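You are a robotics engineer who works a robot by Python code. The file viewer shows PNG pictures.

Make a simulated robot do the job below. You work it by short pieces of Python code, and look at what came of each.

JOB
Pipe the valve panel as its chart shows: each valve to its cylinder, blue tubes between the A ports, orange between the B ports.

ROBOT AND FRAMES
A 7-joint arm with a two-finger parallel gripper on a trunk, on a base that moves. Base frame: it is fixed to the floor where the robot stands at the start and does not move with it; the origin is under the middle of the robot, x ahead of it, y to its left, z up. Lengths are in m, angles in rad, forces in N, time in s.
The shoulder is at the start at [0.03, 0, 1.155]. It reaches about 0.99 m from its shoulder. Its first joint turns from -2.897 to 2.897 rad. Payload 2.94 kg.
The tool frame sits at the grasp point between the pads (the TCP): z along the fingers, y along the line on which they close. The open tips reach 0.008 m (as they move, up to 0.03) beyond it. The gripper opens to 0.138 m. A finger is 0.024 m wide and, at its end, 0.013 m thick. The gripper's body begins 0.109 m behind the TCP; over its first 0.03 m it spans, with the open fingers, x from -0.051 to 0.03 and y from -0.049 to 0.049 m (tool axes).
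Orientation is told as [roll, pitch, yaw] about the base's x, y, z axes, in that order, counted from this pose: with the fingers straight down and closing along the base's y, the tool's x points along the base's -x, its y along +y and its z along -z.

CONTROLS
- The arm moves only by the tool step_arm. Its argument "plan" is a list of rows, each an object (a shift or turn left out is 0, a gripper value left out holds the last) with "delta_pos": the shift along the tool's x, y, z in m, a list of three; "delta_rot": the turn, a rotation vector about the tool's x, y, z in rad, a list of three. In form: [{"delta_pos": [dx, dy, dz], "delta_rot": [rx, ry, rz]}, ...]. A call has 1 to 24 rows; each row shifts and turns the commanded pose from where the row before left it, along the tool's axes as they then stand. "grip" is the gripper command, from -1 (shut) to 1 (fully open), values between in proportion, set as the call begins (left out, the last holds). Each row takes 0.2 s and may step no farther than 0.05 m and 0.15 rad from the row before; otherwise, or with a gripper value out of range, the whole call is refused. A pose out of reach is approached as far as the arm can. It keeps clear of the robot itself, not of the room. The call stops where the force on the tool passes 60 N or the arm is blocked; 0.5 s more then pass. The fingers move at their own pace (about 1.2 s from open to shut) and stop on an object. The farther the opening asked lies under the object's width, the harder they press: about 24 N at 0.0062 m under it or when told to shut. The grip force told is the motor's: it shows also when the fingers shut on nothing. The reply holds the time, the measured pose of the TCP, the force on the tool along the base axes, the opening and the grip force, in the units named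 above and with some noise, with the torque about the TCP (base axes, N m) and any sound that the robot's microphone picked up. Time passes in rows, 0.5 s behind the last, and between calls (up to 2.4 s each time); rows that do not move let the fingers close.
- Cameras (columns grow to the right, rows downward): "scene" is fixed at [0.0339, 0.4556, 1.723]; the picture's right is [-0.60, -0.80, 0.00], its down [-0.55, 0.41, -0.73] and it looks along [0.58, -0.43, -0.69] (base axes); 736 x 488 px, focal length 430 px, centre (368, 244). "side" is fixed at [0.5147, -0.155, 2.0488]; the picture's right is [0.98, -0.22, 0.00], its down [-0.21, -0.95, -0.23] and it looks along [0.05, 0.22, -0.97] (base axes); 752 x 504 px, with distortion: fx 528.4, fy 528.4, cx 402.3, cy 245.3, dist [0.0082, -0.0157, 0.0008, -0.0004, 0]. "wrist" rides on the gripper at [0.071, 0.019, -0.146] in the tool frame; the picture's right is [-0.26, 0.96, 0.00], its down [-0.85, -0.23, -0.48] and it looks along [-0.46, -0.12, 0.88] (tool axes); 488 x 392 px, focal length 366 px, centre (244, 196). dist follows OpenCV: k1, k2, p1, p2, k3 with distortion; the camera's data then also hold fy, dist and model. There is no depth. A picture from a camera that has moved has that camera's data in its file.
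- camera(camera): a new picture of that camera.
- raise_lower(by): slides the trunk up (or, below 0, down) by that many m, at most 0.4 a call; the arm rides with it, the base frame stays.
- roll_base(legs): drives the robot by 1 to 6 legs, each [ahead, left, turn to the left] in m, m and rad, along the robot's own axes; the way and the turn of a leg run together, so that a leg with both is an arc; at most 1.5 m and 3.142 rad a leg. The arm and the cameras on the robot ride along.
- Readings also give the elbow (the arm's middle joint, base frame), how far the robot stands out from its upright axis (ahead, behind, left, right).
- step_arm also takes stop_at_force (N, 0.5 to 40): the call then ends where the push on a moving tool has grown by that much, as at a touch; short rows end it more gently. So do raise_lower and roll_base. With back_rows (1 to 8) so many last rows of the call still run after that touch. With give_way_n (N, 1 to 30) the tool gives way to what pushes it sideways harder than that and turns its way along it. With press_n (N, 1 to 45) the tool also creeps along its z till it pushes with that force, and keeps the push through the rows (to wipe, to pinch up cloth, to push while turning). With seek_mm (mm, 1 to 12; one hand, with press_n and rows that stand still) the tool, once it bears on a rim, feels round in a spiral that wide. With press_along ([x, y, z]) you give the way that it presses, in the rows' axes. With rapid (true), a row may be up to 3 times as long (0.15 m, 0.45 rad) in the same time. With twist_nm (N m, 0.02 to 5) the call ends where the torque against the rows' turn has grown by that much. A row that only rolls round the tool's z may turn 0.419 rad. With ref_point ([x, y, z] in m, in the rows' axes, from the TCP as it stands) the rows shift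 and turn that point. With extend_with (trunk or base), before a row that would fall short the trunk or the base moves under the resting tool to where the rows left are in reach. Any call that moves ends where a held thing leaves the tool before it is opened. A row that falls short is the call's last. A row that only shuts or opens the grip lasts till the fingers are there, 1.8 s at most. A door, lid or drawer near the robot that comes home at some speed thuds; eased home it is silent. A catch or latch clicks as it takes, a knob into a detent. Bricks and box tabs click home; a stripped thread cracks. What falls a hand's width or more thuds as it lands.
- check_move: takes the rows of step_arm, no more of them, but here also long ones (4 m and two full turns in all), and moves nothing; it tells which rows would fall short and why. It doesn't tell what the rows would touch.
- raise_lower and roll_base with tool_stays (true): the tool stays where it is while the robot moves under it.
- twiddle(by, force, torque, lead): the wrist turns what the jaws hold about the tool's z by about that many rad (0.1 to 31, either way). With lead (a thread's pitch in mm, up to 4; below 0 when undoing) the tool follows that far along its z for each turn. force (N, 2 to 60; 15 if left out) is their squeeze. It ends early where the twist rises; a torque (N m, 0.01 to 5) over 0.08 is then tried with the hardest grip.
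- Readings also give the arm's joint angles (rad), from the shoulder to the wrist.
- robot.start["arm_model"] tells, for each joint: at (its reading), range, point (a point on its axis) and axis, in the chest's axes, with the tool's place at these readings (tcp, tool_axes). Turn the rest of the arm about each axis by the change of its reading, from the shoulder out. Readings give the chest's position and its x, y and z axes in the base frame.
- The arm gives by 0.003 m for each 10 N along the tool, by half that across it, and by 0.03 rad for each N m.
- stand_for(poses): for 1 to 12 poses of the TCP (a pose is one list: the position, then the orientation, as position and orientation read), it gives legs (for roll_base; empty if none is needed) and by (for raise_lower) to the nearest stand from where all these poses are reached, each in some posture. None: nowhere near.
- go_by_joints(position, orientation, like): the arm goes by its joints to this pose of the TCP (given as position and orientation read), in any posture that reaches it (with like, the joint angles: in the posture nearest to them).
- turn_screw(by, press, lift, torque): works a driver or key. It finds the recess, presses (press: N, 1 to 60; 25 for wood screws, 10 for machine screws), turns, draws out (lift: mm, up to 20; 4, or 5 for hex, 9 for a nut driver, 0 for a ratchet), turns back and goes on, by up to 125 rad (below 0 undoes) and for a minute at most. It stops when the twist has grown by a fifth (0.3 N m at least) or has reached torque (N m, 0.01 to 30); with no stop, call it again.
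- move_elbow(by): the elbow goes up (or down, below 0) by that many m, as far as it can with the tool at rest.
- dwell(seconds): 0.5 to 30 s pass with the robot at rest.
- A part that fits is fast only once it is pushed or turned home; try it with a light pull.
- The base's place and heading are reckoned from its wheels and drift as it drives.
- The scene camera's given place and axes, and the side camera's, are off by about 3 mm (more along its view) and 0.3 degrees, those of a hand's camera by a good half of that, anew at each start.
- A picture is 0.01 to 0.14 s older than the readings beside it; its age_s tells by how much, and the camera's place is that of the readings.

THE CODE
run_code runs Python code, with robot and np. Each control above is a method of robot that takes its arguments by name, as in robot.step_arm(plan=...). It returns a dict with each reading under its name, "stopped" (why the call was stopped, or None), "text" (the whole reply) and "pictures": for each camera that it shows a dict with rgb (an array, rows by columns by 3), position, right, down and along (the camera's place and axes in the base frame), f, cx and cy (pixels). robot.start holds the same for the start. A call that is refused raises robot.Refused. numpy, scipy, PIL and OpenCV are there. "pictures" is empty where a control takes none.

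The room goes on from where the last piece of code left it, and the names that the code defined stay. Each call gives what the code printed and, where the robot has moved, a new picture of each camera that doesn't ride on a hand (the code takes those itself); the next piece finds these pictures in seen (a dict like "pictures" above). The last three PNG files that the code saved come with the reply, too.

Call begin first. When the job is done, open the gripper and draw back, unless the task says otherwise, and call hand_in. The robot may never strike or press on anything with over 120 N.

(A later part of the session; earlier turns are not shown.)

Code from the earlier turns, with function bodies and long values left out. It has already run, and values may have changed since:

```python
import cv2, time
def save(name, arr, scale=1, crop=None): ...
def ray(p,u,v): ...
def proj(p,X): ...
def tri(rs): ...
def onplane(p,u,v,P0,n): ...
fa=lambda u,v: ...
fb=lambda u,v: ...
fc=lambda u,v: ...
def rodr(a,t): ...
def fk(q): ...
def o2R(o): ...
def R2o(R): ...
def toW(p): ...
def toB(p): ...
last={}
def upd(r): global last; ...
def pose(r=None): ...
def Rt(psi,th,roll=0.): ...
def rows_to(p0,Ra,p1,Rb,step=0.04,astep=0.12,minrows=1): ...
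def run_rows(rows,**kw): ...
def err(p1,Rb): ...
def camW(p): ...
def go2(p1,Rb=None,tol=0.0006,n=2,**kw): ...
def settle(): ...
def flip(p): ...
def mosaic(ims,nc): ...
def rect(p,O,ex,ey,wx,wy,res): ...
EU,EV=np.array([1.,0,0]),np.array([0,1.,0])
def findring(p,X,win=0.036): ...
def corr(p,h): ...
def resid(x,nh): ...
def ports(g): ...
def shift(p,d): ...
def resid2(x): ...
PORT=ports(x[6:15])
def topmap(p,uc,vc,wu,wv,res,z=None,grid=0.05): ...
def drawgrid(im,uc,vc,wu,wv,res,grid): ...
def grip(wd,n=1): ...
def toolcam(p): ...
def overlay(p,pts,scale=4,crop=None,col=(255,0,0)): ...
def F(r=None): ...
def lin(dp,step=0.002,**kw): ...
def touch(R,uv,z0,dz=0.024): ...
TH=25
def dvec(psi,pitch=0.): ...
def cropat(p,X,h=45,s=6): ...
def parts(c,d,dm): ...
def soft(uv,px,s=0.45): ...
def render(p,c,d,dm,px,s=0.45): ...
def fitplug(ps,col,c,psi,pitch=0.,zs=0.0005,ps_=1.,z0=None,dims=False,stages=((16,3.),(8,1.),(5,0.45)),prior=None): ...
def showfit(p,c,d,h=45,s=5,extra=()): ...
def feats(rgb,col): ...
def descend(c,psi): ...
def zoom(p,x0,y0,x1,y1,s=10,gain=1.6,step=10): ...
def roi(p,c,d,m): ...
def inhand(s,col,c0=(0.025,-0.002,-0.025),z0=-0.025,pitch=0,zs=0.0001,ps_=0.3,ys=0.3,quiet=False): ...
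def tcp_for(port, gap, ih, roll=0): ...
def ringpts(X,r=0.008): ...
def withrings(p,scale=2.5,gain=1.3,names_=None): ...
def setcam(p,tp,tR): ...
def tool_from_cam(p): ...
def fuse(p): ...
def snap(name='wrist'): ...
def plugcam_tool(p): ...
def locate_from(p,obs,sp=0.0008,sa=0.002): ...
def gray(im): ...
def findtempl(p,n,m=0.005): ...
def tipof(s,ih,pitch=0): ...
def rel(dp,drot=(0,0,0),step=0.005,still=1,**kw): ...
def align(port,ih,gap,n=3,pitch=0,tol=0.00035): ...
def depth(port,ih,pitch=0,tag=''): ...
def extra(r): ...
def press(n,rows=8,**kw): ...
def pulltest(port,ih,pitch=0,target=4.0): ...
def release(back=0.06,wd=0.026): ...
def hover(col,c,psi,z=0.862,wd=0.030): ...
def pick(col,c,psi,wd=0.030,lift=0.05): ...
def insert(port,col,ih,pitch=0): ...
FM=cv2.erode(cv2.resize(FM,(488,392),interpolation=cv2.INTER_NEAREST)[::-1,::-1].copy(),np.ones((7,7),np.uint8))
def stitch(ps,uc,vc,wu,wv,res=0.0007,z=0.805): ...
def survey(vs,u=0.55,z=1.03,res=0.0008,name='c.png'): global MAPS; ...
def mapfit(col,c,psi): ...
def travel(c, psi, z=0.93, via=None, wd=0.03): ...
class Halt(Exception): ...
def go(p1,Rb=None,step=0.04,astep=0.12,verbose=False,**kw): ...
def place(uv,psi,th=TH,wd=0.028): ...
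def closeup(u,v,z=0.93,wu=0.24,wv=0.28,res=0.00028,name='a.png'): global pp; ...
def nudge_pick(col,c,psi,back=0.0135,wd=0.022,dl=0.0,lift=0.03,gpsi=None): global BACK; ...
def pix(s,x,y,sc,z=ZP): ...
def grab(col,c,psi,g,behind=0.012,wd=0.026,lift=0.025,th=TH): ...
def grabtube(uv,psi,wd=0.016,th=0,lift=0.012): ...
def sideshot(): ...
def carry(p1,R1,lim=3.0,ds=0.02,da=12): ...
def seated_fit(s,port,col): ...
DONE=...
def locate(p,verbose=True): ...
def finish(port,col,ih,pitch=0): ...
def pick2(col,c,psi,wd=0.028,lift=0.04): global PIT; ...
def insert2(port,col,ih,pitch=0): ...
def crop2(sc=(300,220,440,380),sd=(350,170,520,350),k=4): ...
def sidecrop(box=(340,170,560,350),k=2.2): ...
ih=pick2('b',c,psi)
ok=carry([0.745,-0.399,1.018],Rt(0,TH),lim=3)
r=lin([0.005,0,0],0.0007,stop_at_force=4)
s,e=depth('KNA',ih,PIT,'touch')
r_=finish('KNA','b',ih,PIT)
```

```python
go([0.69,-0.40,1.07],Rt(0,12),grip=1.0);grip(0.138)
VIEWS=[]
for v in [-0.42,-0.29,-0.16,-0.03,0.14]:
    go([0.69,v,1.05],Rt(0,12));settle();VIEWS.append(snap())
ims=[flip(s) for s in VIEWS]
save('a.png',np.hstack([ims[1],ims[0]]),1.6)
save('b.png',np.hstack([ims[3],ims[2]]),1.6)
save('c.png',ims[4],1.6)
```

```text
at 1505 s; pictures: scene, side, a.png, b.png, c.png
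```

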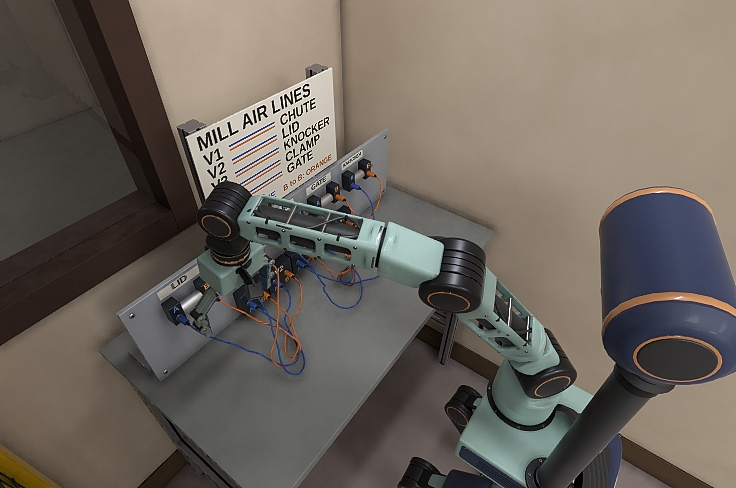

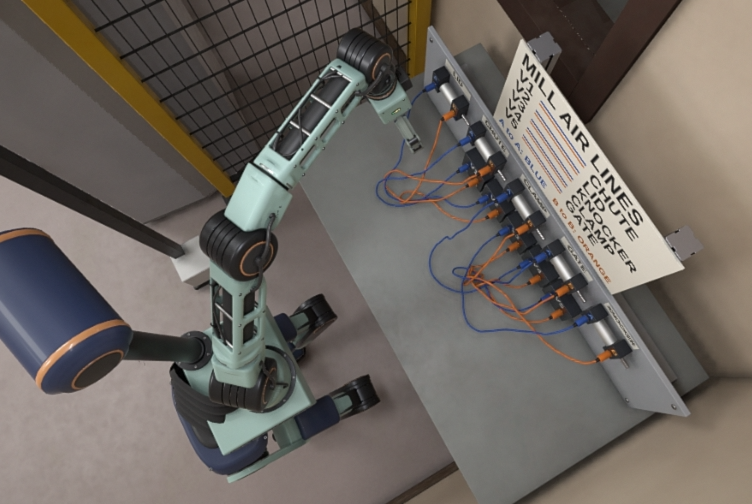

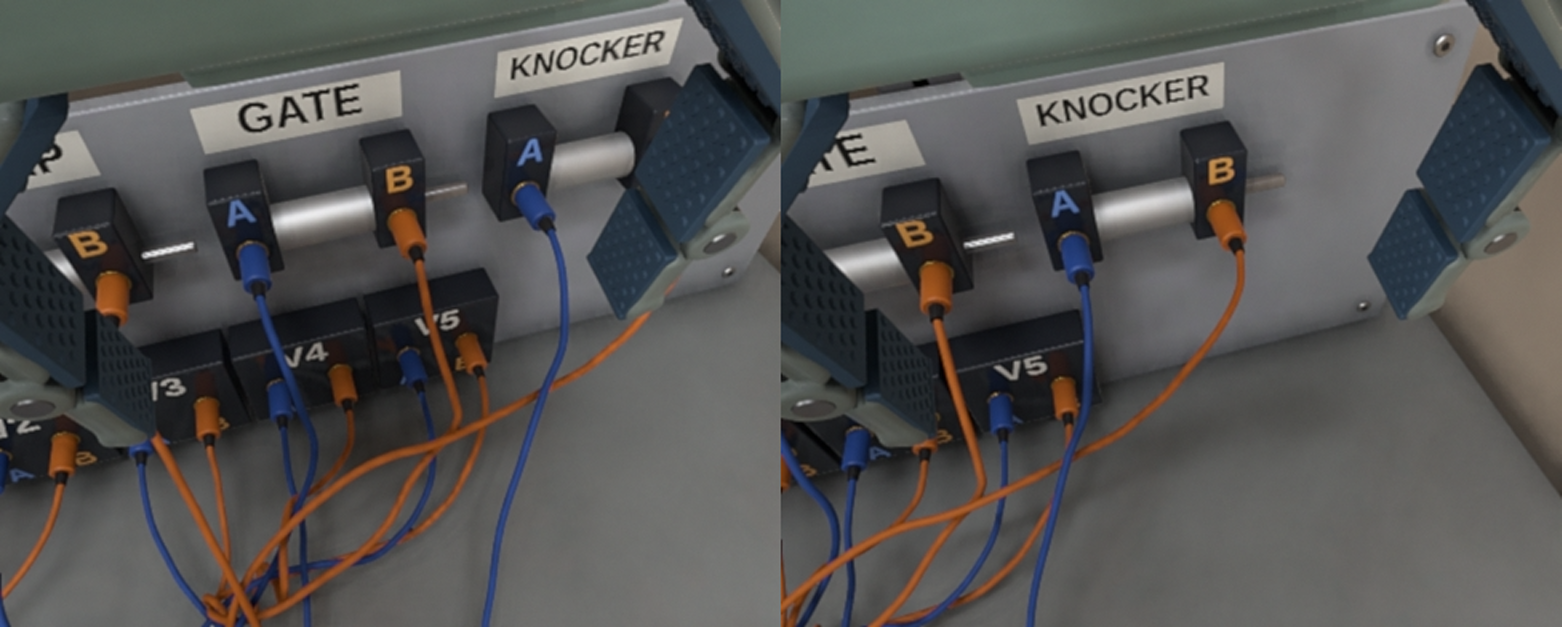

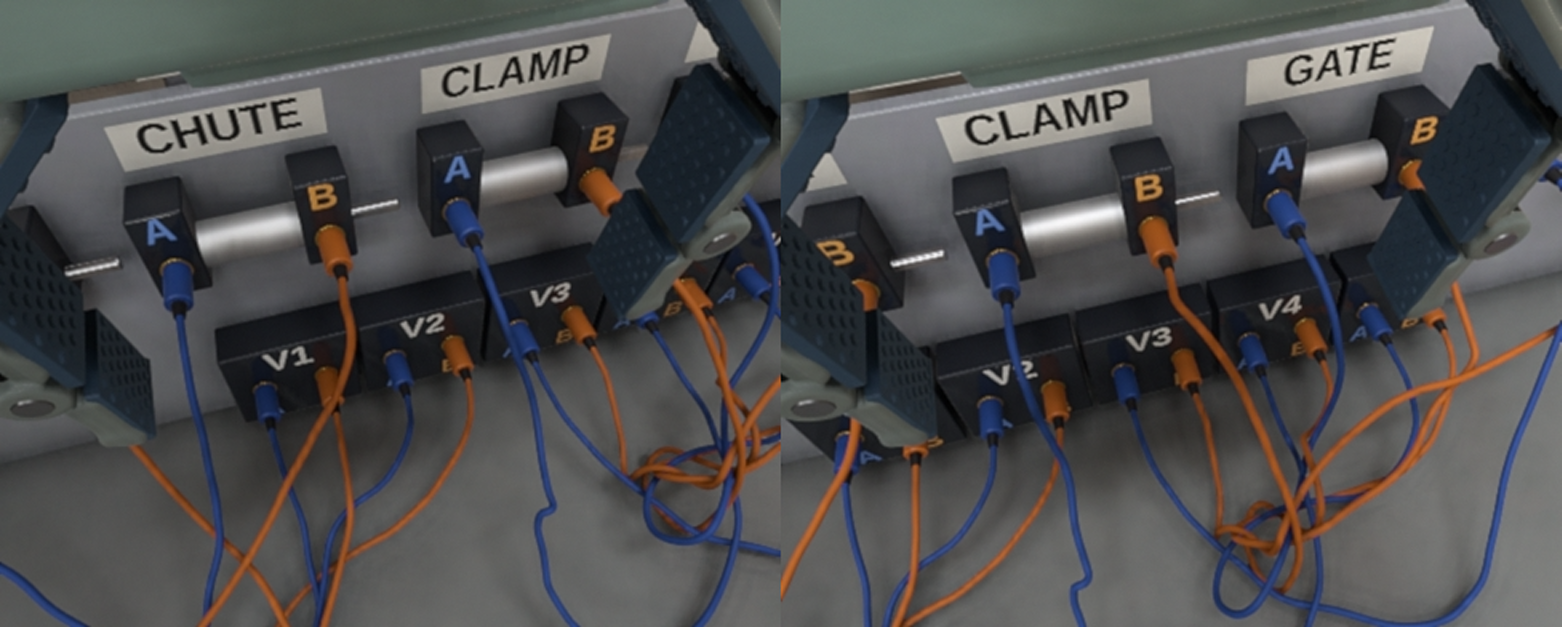

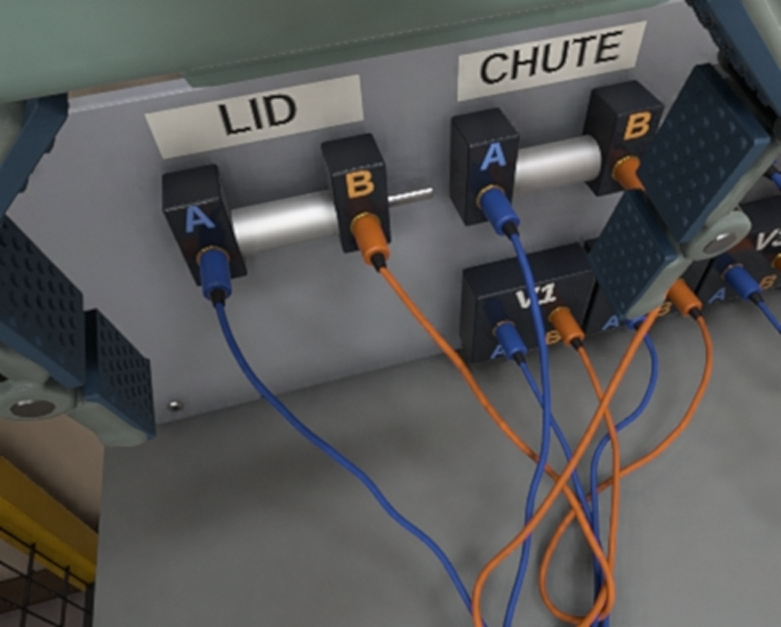

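```python
res={}
for port,col in DONE.items():
    best=None
    for s in VIEWS:
        uv=proj(s,np.array([PORT[port],PORT[port]-EU*0.03]))
        if (uv<8).any() or (uv[:,0]>480).any() or (uv[:,1]>384).any(): continue
        if (FM[uv[:,1].astype(int),uv[:,0].astype(int)]<255).any(): continue
        e,cost=seated_fit(s,port,col)
        if best is None or cost<best[1]: best=(np.round(e*1000,1),round(cost,2))
    print(port,best)
L=[]
for (p,R) in [([0.58,0.08,0.99],Rt(0,0)),([0.60,0.13,0.99],Rt(-40,10)),([0.60,0.02,0.99],Rt(40,10))]:
    go(p,R,astep=0.1);settle();L.append(snap())
for n,s in zip('abc',L): save(n+'.png',flip(s),2)
```

```text
V1A (array([-0.6,  0.3,  0.7]), np.float64(0.2))
V1B (array([-0.6,  0. ,  1. ]), np.float64(0.21))
V2A (array([-0.6,  0.6,  0.8]), np.float64(0.21))
V2B (array([-0.6,  0.5,  0.2]), np.float64(0.22))
V3A (array([-0.6,  0.6,  0.4]), np.float64(0.2))
V3B (array([-0.6,  0.6,  1. ]), np.float64(0.22))
V4A (array([-0.6,  1.5,  0.8]), np.float64(0.23))
V4B (array([-0.6,  0.8,  0.1]), np.float64(0.22))
V5A (array([-0.6,  1.2,  0.6]), np.float64(0.21))
LIDA (array([-0.6, -0.1,  0.7]), np.float64(0.17))
LIDB (array([-0.6,  0.2,  0.6]), np.float64(0.19))
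CHUTEA (array([-0.6,  0.3,  0.9]), np.float64(0.16))
CHUTEB (array([-0.6,  0.3,  0.8]), np.float64(0.19))
V5B (array([-0.6,  1.3,  1. ]), np.float64(0.23))
GATEA (array([-0.6,  0.6,  0.9]), np.float64(0.19))
GATEB (array([-0.6,  0. ,  1.7]), np.float64(0.21))
KNB (array([-0.6,  0.7,  1. ]), np.float64(0.19))
CLAMPB (array([-0.6,  0.6,  0.5]), np.float64(0.21))
CLAMPA (array([-0.6,  0.1,  0.8]), np.float64(0.17))
KNA (array([-0.6,  1.1,  0.6]), np.float64(0.14))
at 1513 s; pictures: scene, side, a.png, b.png, c.png
```

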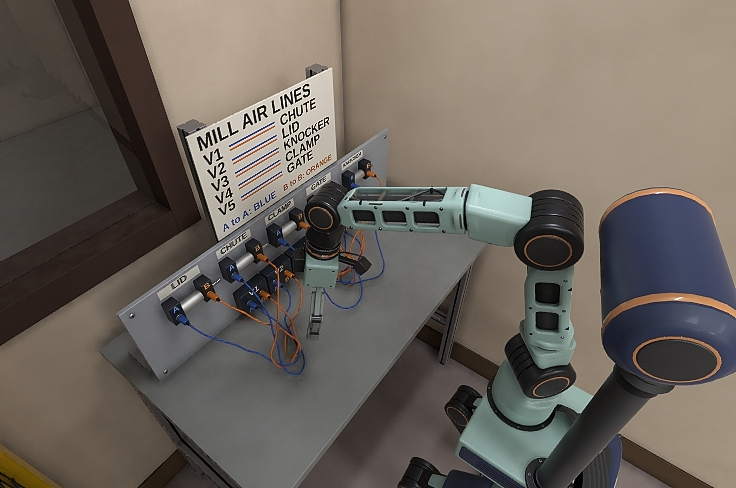

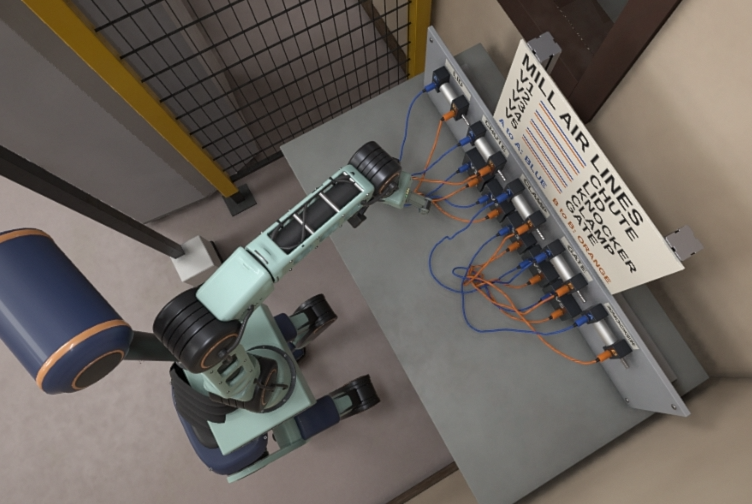

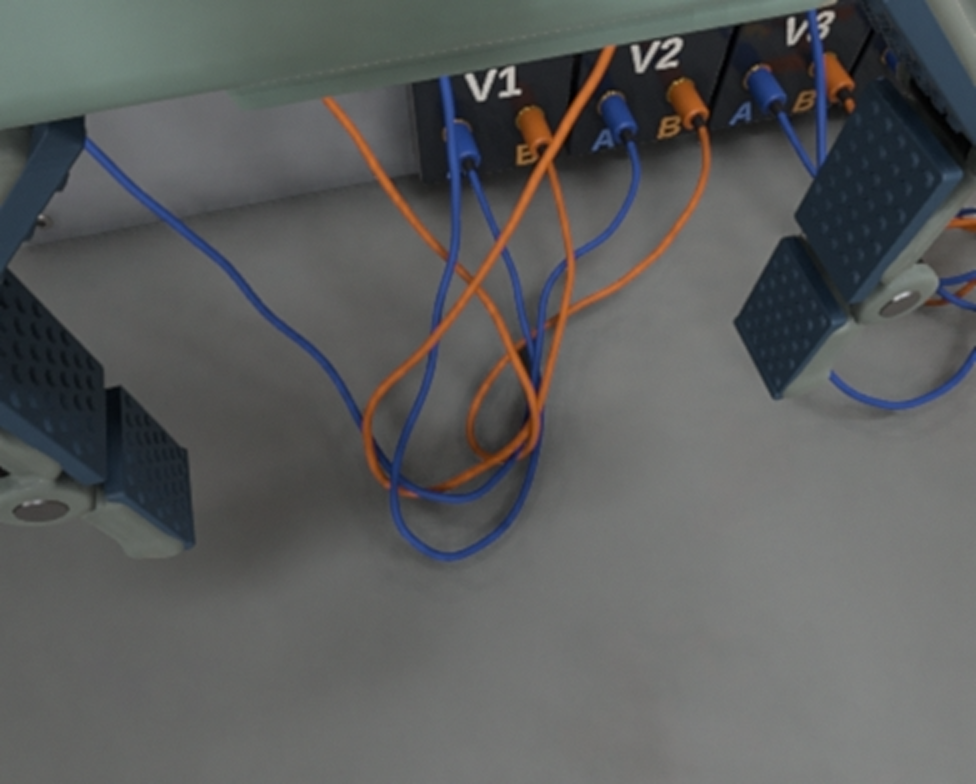

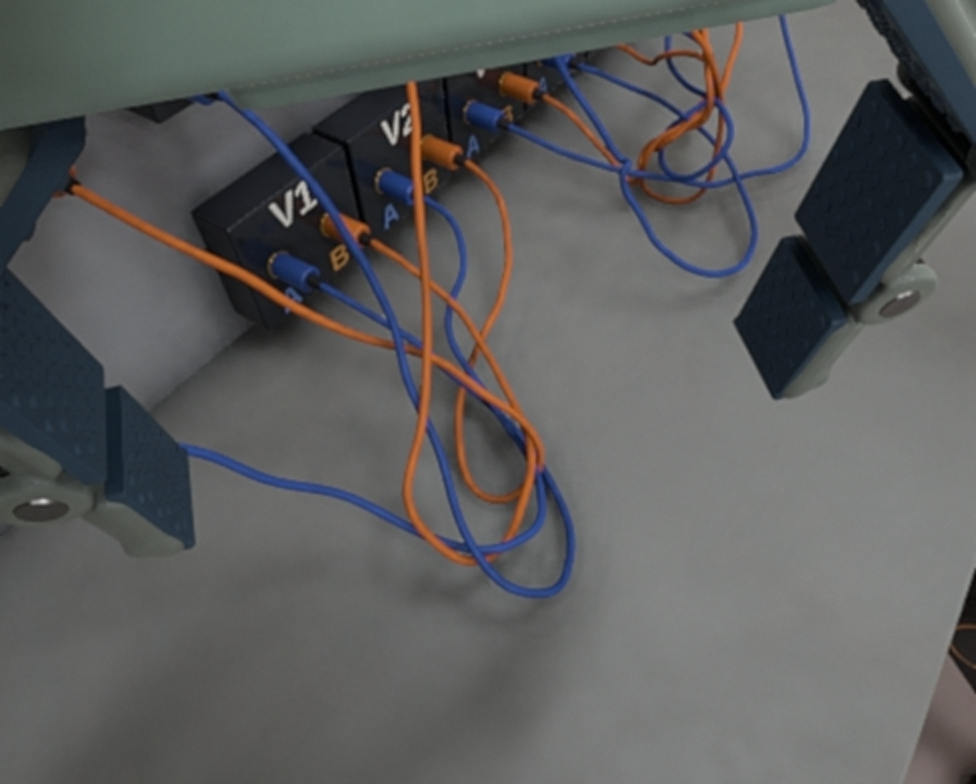

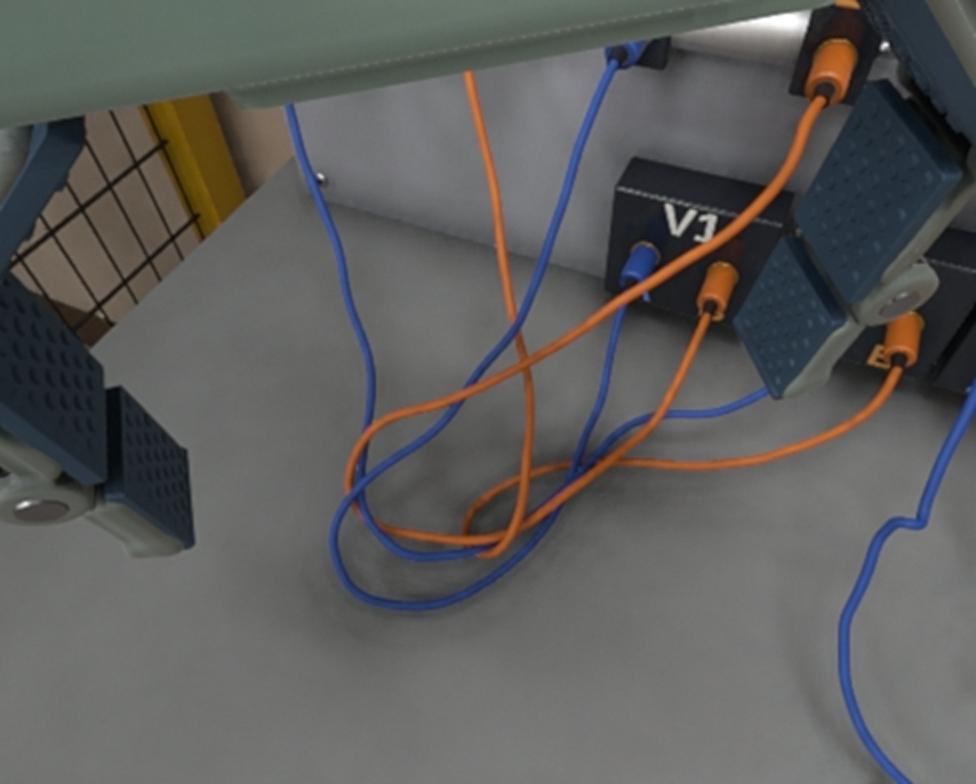

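```python
go([0.60,-0.08,1.02],Rt(0,0),astep=0.1)
L2=[]
for (p,R) in [([0.62,-0.14,0.99],Rt(-40,5)),([0.62,-0.20,0.99],Rt(0,0)),([0.62,-0.26,0.99],Rt(45,5))]:
    go(p,R,astep=0.1);settle();L2.append(snap())
for n,s in zip('abc',L2): save(n+'.png',flip(s)[20:330,90:420],3)
```

```text
at 1523 s; pictures: scene, side, a.png, b.png, c.png
```

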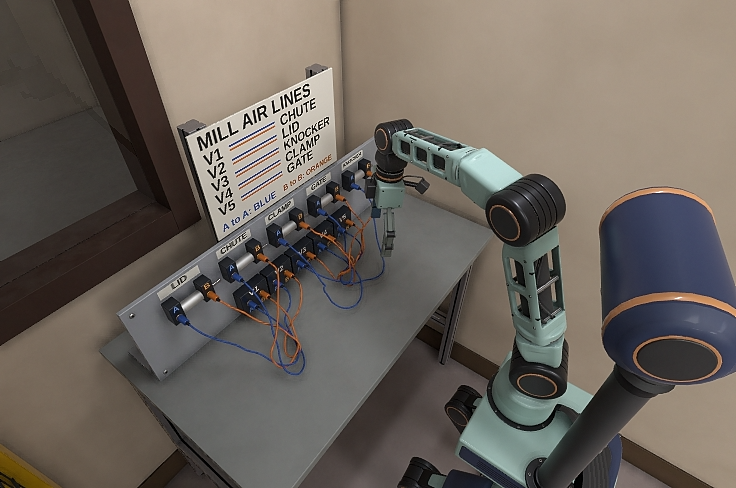

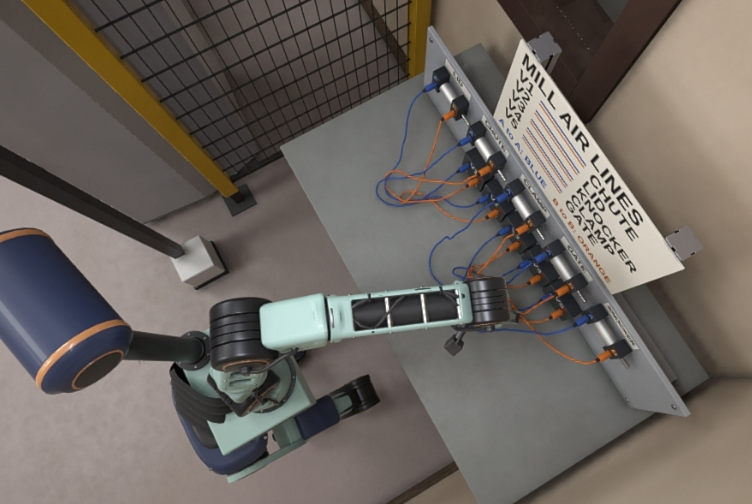

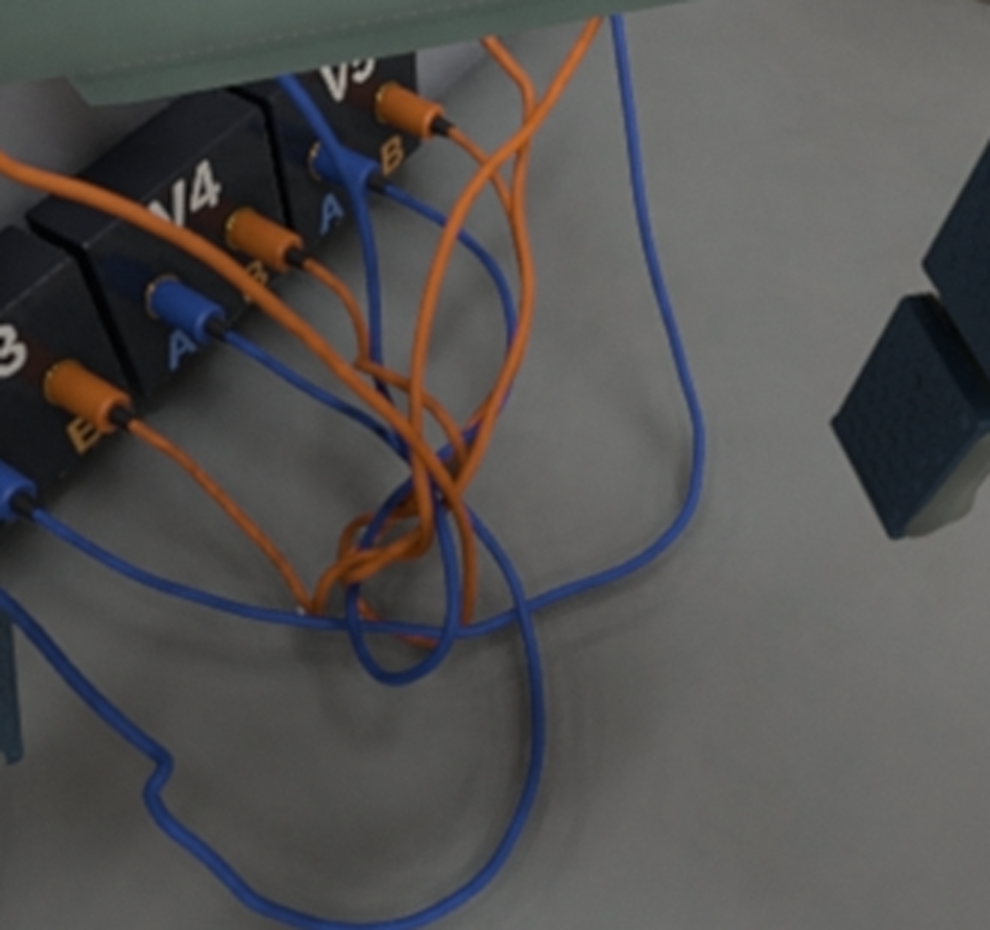

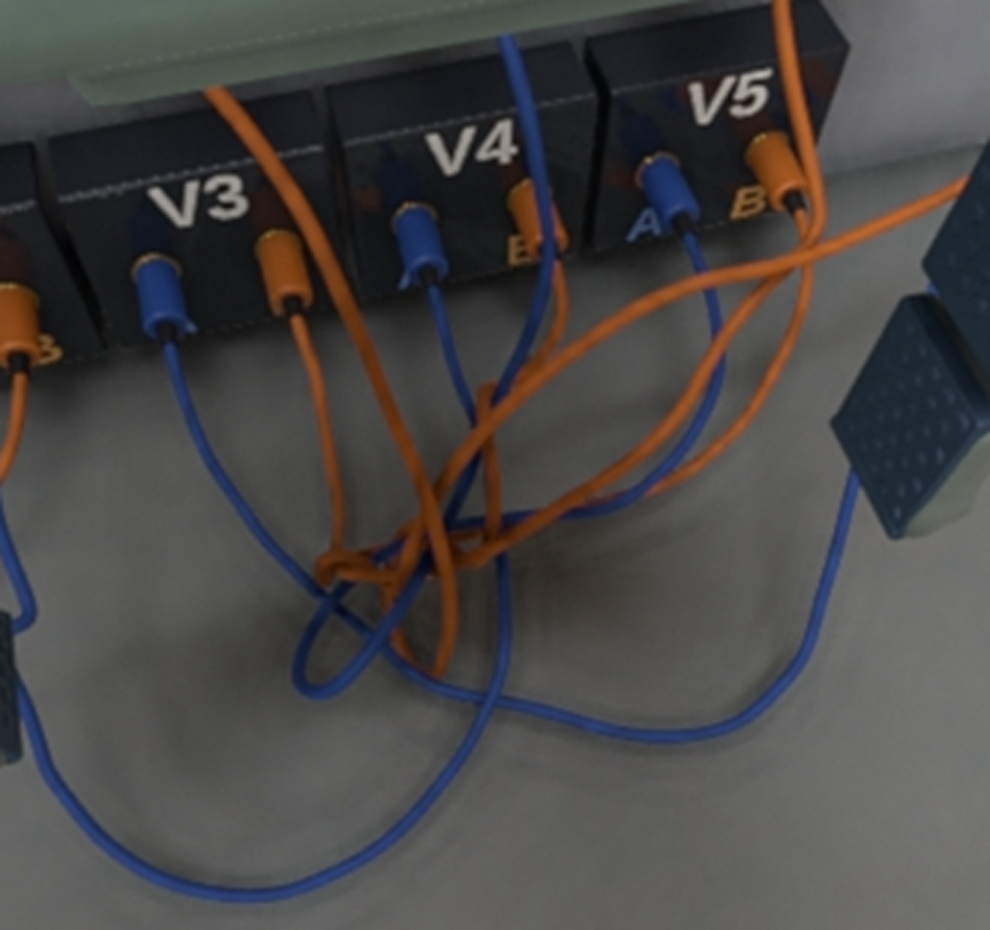

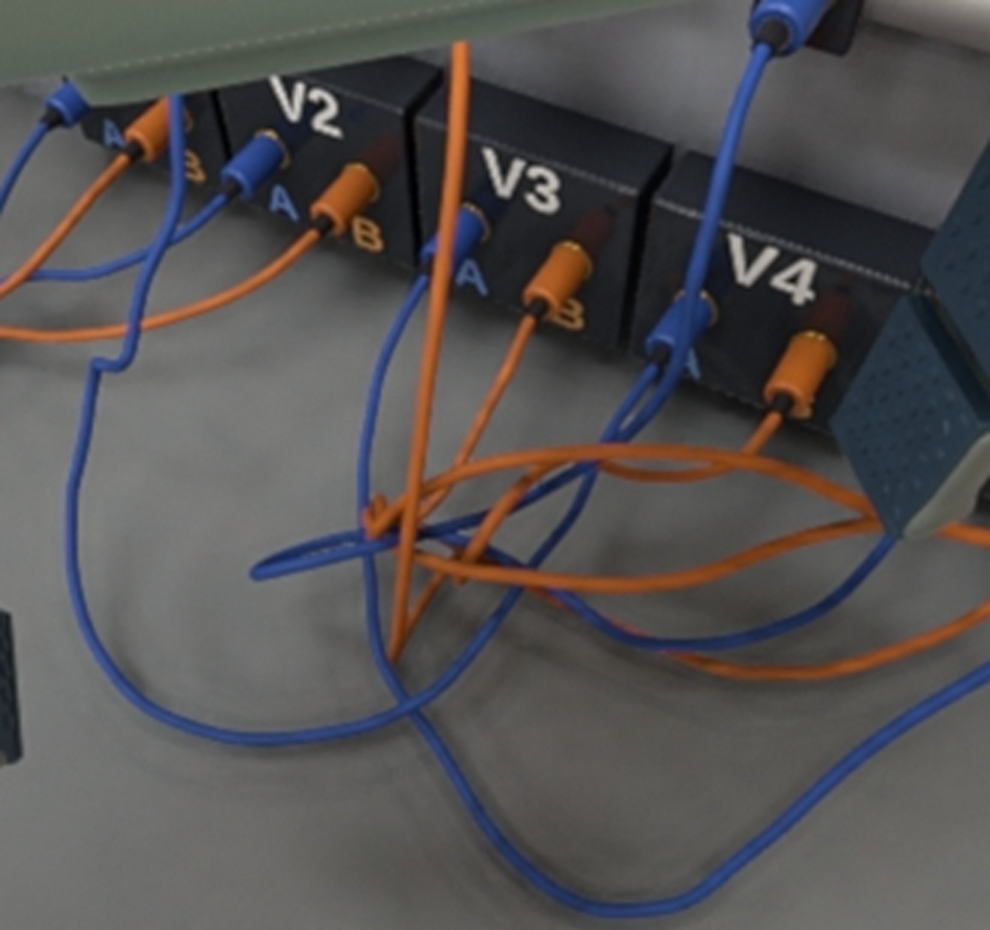

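```python
def ray(s,x,y):
    d=s['along']+s['right']*(x-s['cx'])/s['f']+s['down']*(y-s['cy'])/s['f'];return d/np.linalg.norm(d)
K=np.array([0.685,-0.185,0.87])
def knotview(n=4,half=55,k=6):
    ss=[snap() for _ in range(n)];s=dict(ss[-1])
    im=np.mean([x['rgb'].astype(np.float32) for x in ss],0)
    uv=proj(s,np.array([K]))[0]
    M=np.array([[k,0,-(uv[0]-half)*k],[0,k,-(uv[1]-half)*k]],np.float32)
    o=cv2.warpAffine(im,M,(2*half*k,2*half*k),flags=cv2.INTER_LANCZOS4)
    o=o+0.8*(o-cv2.GaussianBlur(o,(0,0),6))
    o=np.clip(o*1.6,0,255).astype(np.uint8)
    return o[::-1,::-1].copy()
W=[]
for (p,R) in [([0.63,-0.22,0.965],Rt(25,10)),([0.62,-0.18,0.95],Rt(0,22)),([0.62,-0.14,0.97],Rt(-30,22)),([0.65,-0.10,0.99],Rt(-75,10)),([0.68,-0.16,1.01],Rt(-30,-15)),([0.69,-0.19,1.02],Rt(0,-18))]:
    try:
        go(p,R,astep=0.08,step=0.02);settle();W.append(knotview());print(np.round(F(),1))
    except Halt as e:
        print('skip',str(e)[:200]);W.append(np.zeros((660,660,3),np.uint8))
save('a.png',np.hstack(W[0:2]),1);save('b.png',np.hstack(W[2:4]),1);save('c.png',np.hstack(W[4:6]),1)
```

```text
[ 0.1 -0.1 -0.1]
[ 0.  -0.1 -0.1]
[-0.3 -0.1 -0.1]
[-0.  -0.4 -0.2]
[-0.2  0.   0.2]
[-0.2  0.2  0.1]
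at 1538 s; pictures: scene, side, a.png, b.png, c.png
```

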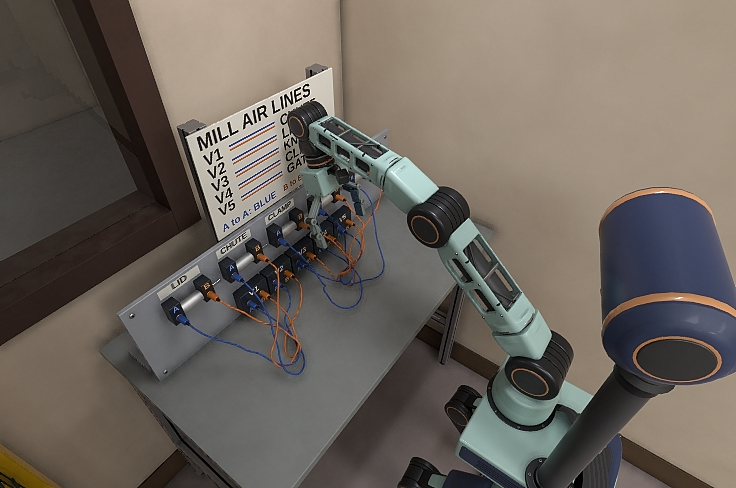

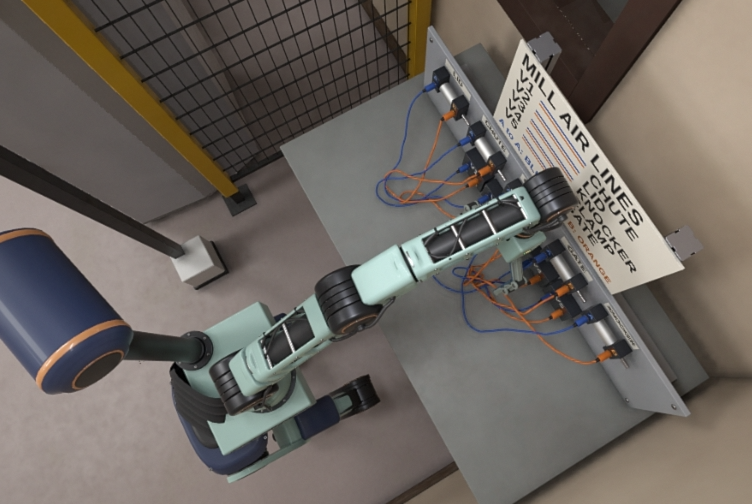

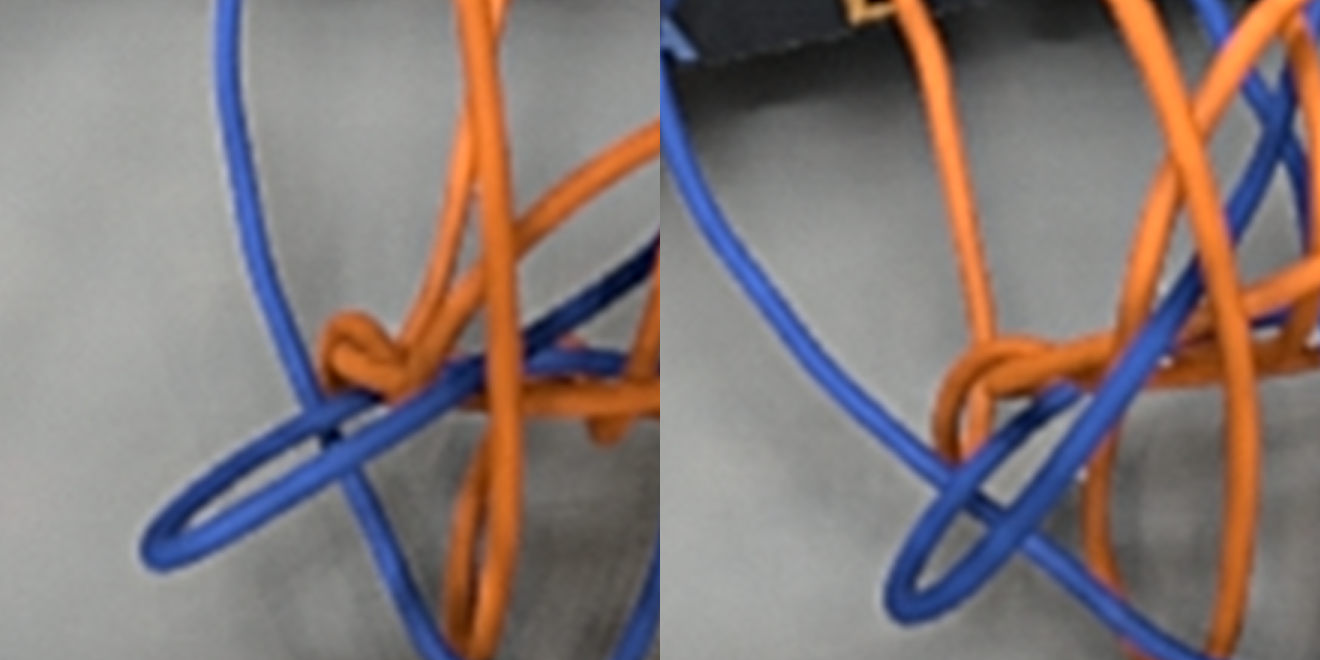

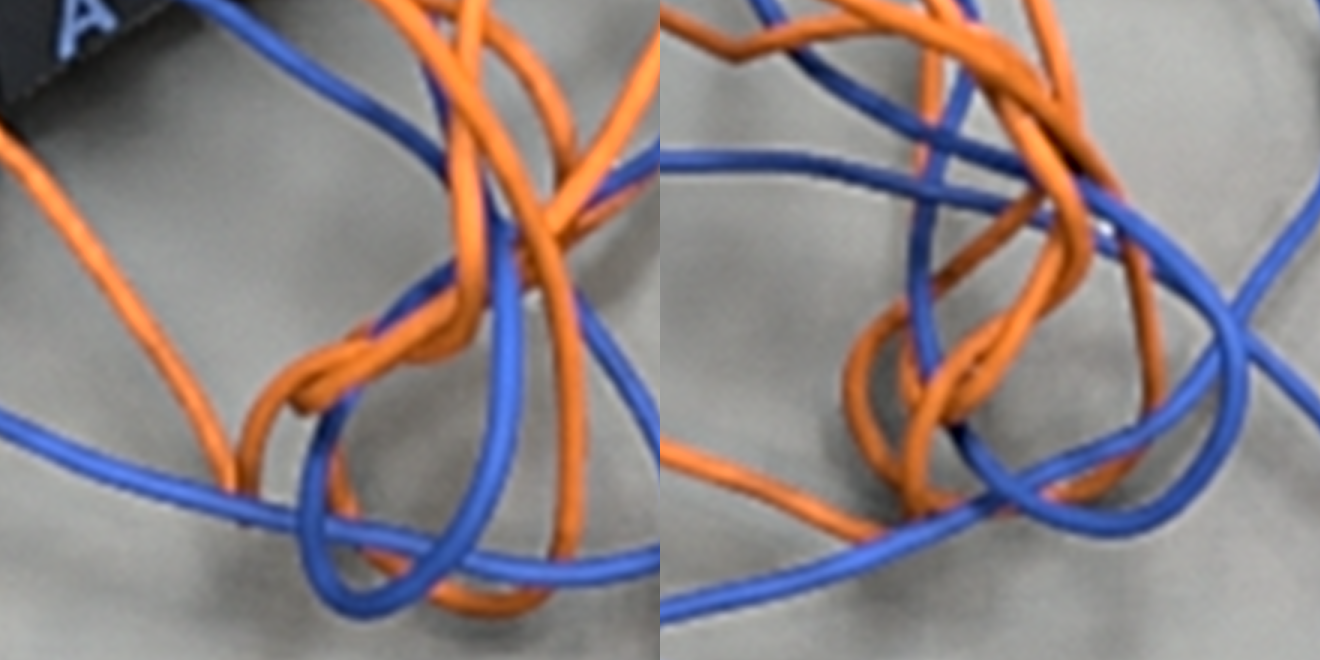

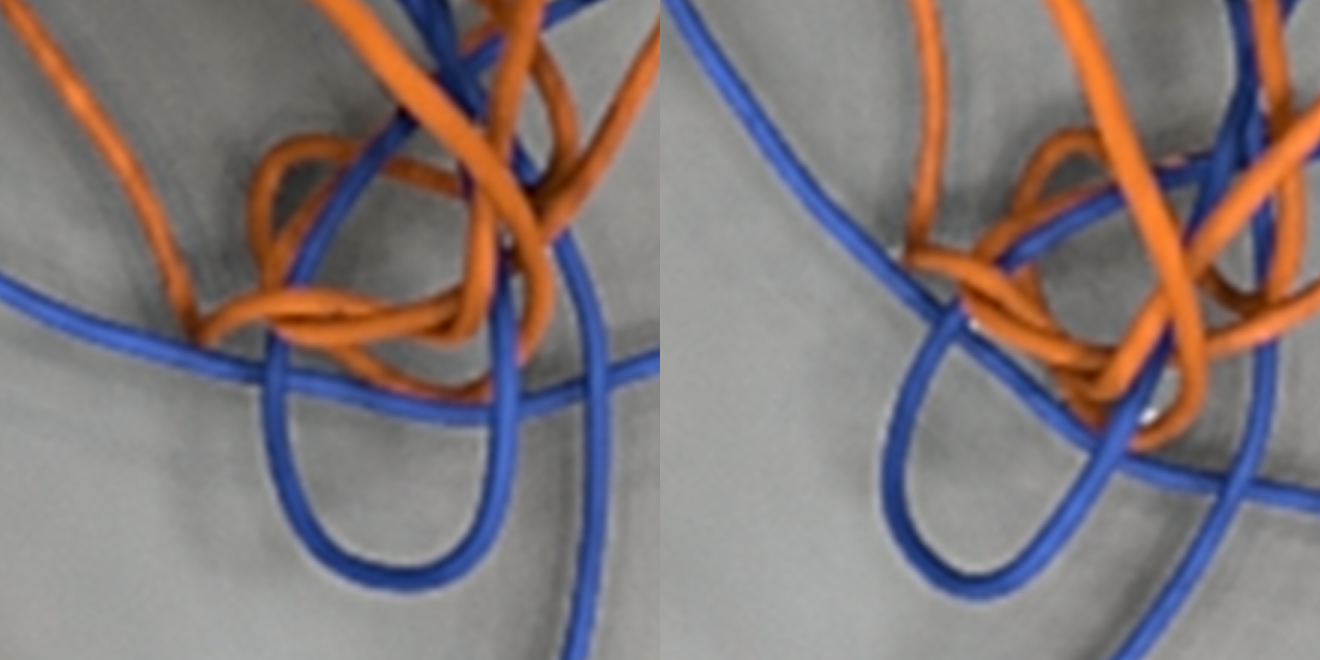

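```python
go([0.60,-0.22,1.06],Rt(0,-10),step=0.02,astep=0.08)
go([0.50,-0.40,1.10],Rt(0,-5),step=0.03,astep=0.08)
r=robot.dwell(seconds=3);print(r['text'][:330])
a=robot.camera(camera='scene')['pictures']['scene']['rgb'];b=robot.camera(camera='side')['pictures']['side']['rgb']
save('a.png',a[60:390,110:420],3);save('b.png',b[30:420,360:700],2.5)
```

```text
time: 1544.7
position: [0.595, -0.2331, 1.1012]
orientation: [0.003, 0.091, 0.304]
ft_force: [0.2, -0.3, 0.8]
mean force: [0.07, -0.02, 0.05]
ft_torque: [0.05, -0.03, -0.02]
grip_width: 0.1374
grasp_force: 0.0
joint angles: [0.319, 0.161, -0.316, 1.326, -0.002, 1.737, -0.639]
elbow: [0.2924, -0.1161, 1.3068]
trunk travel left (d
at 1545 s; pictures: scene, side, a.png, b.png
```

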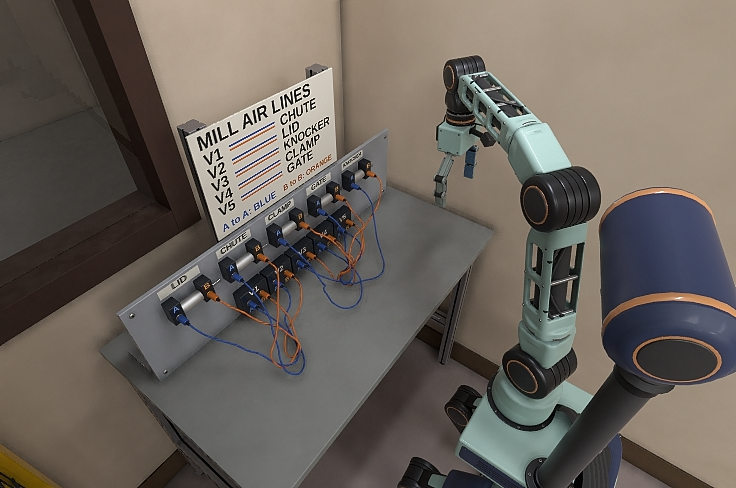

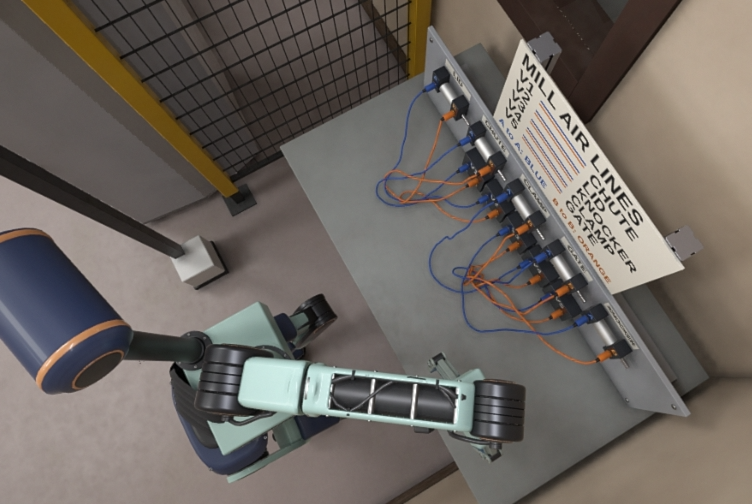

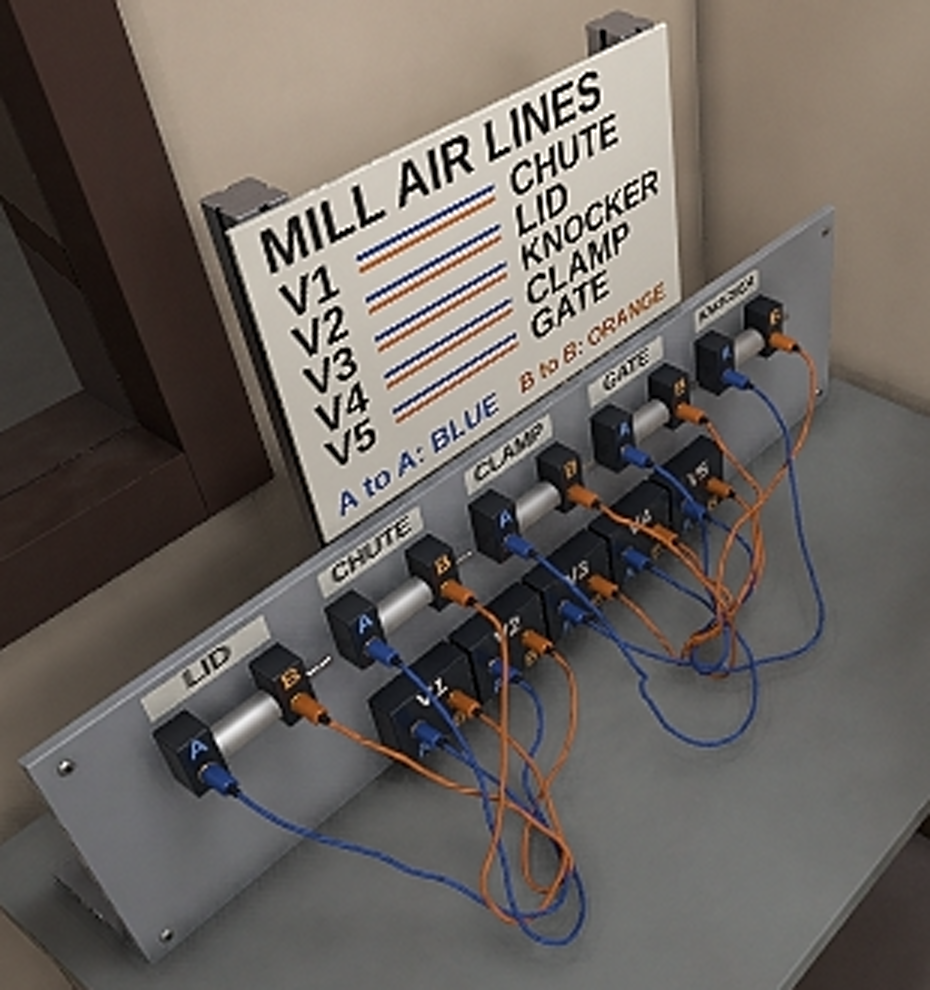

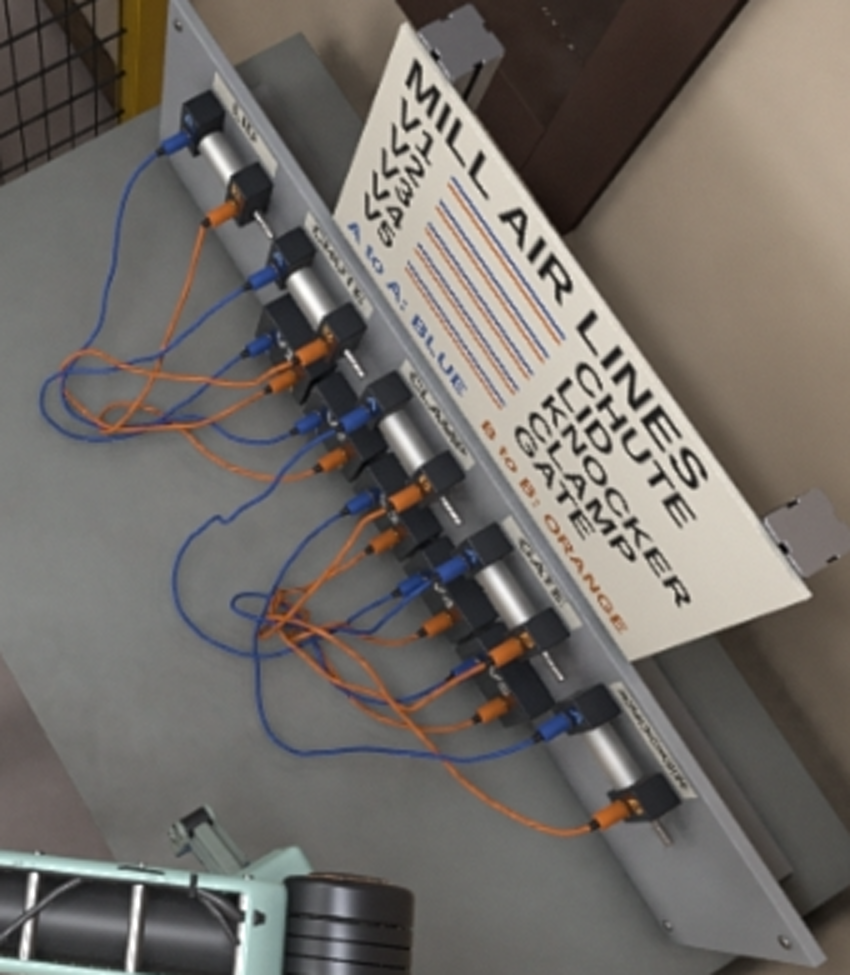

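Request:
hand_in()

```text
Handed in.
```

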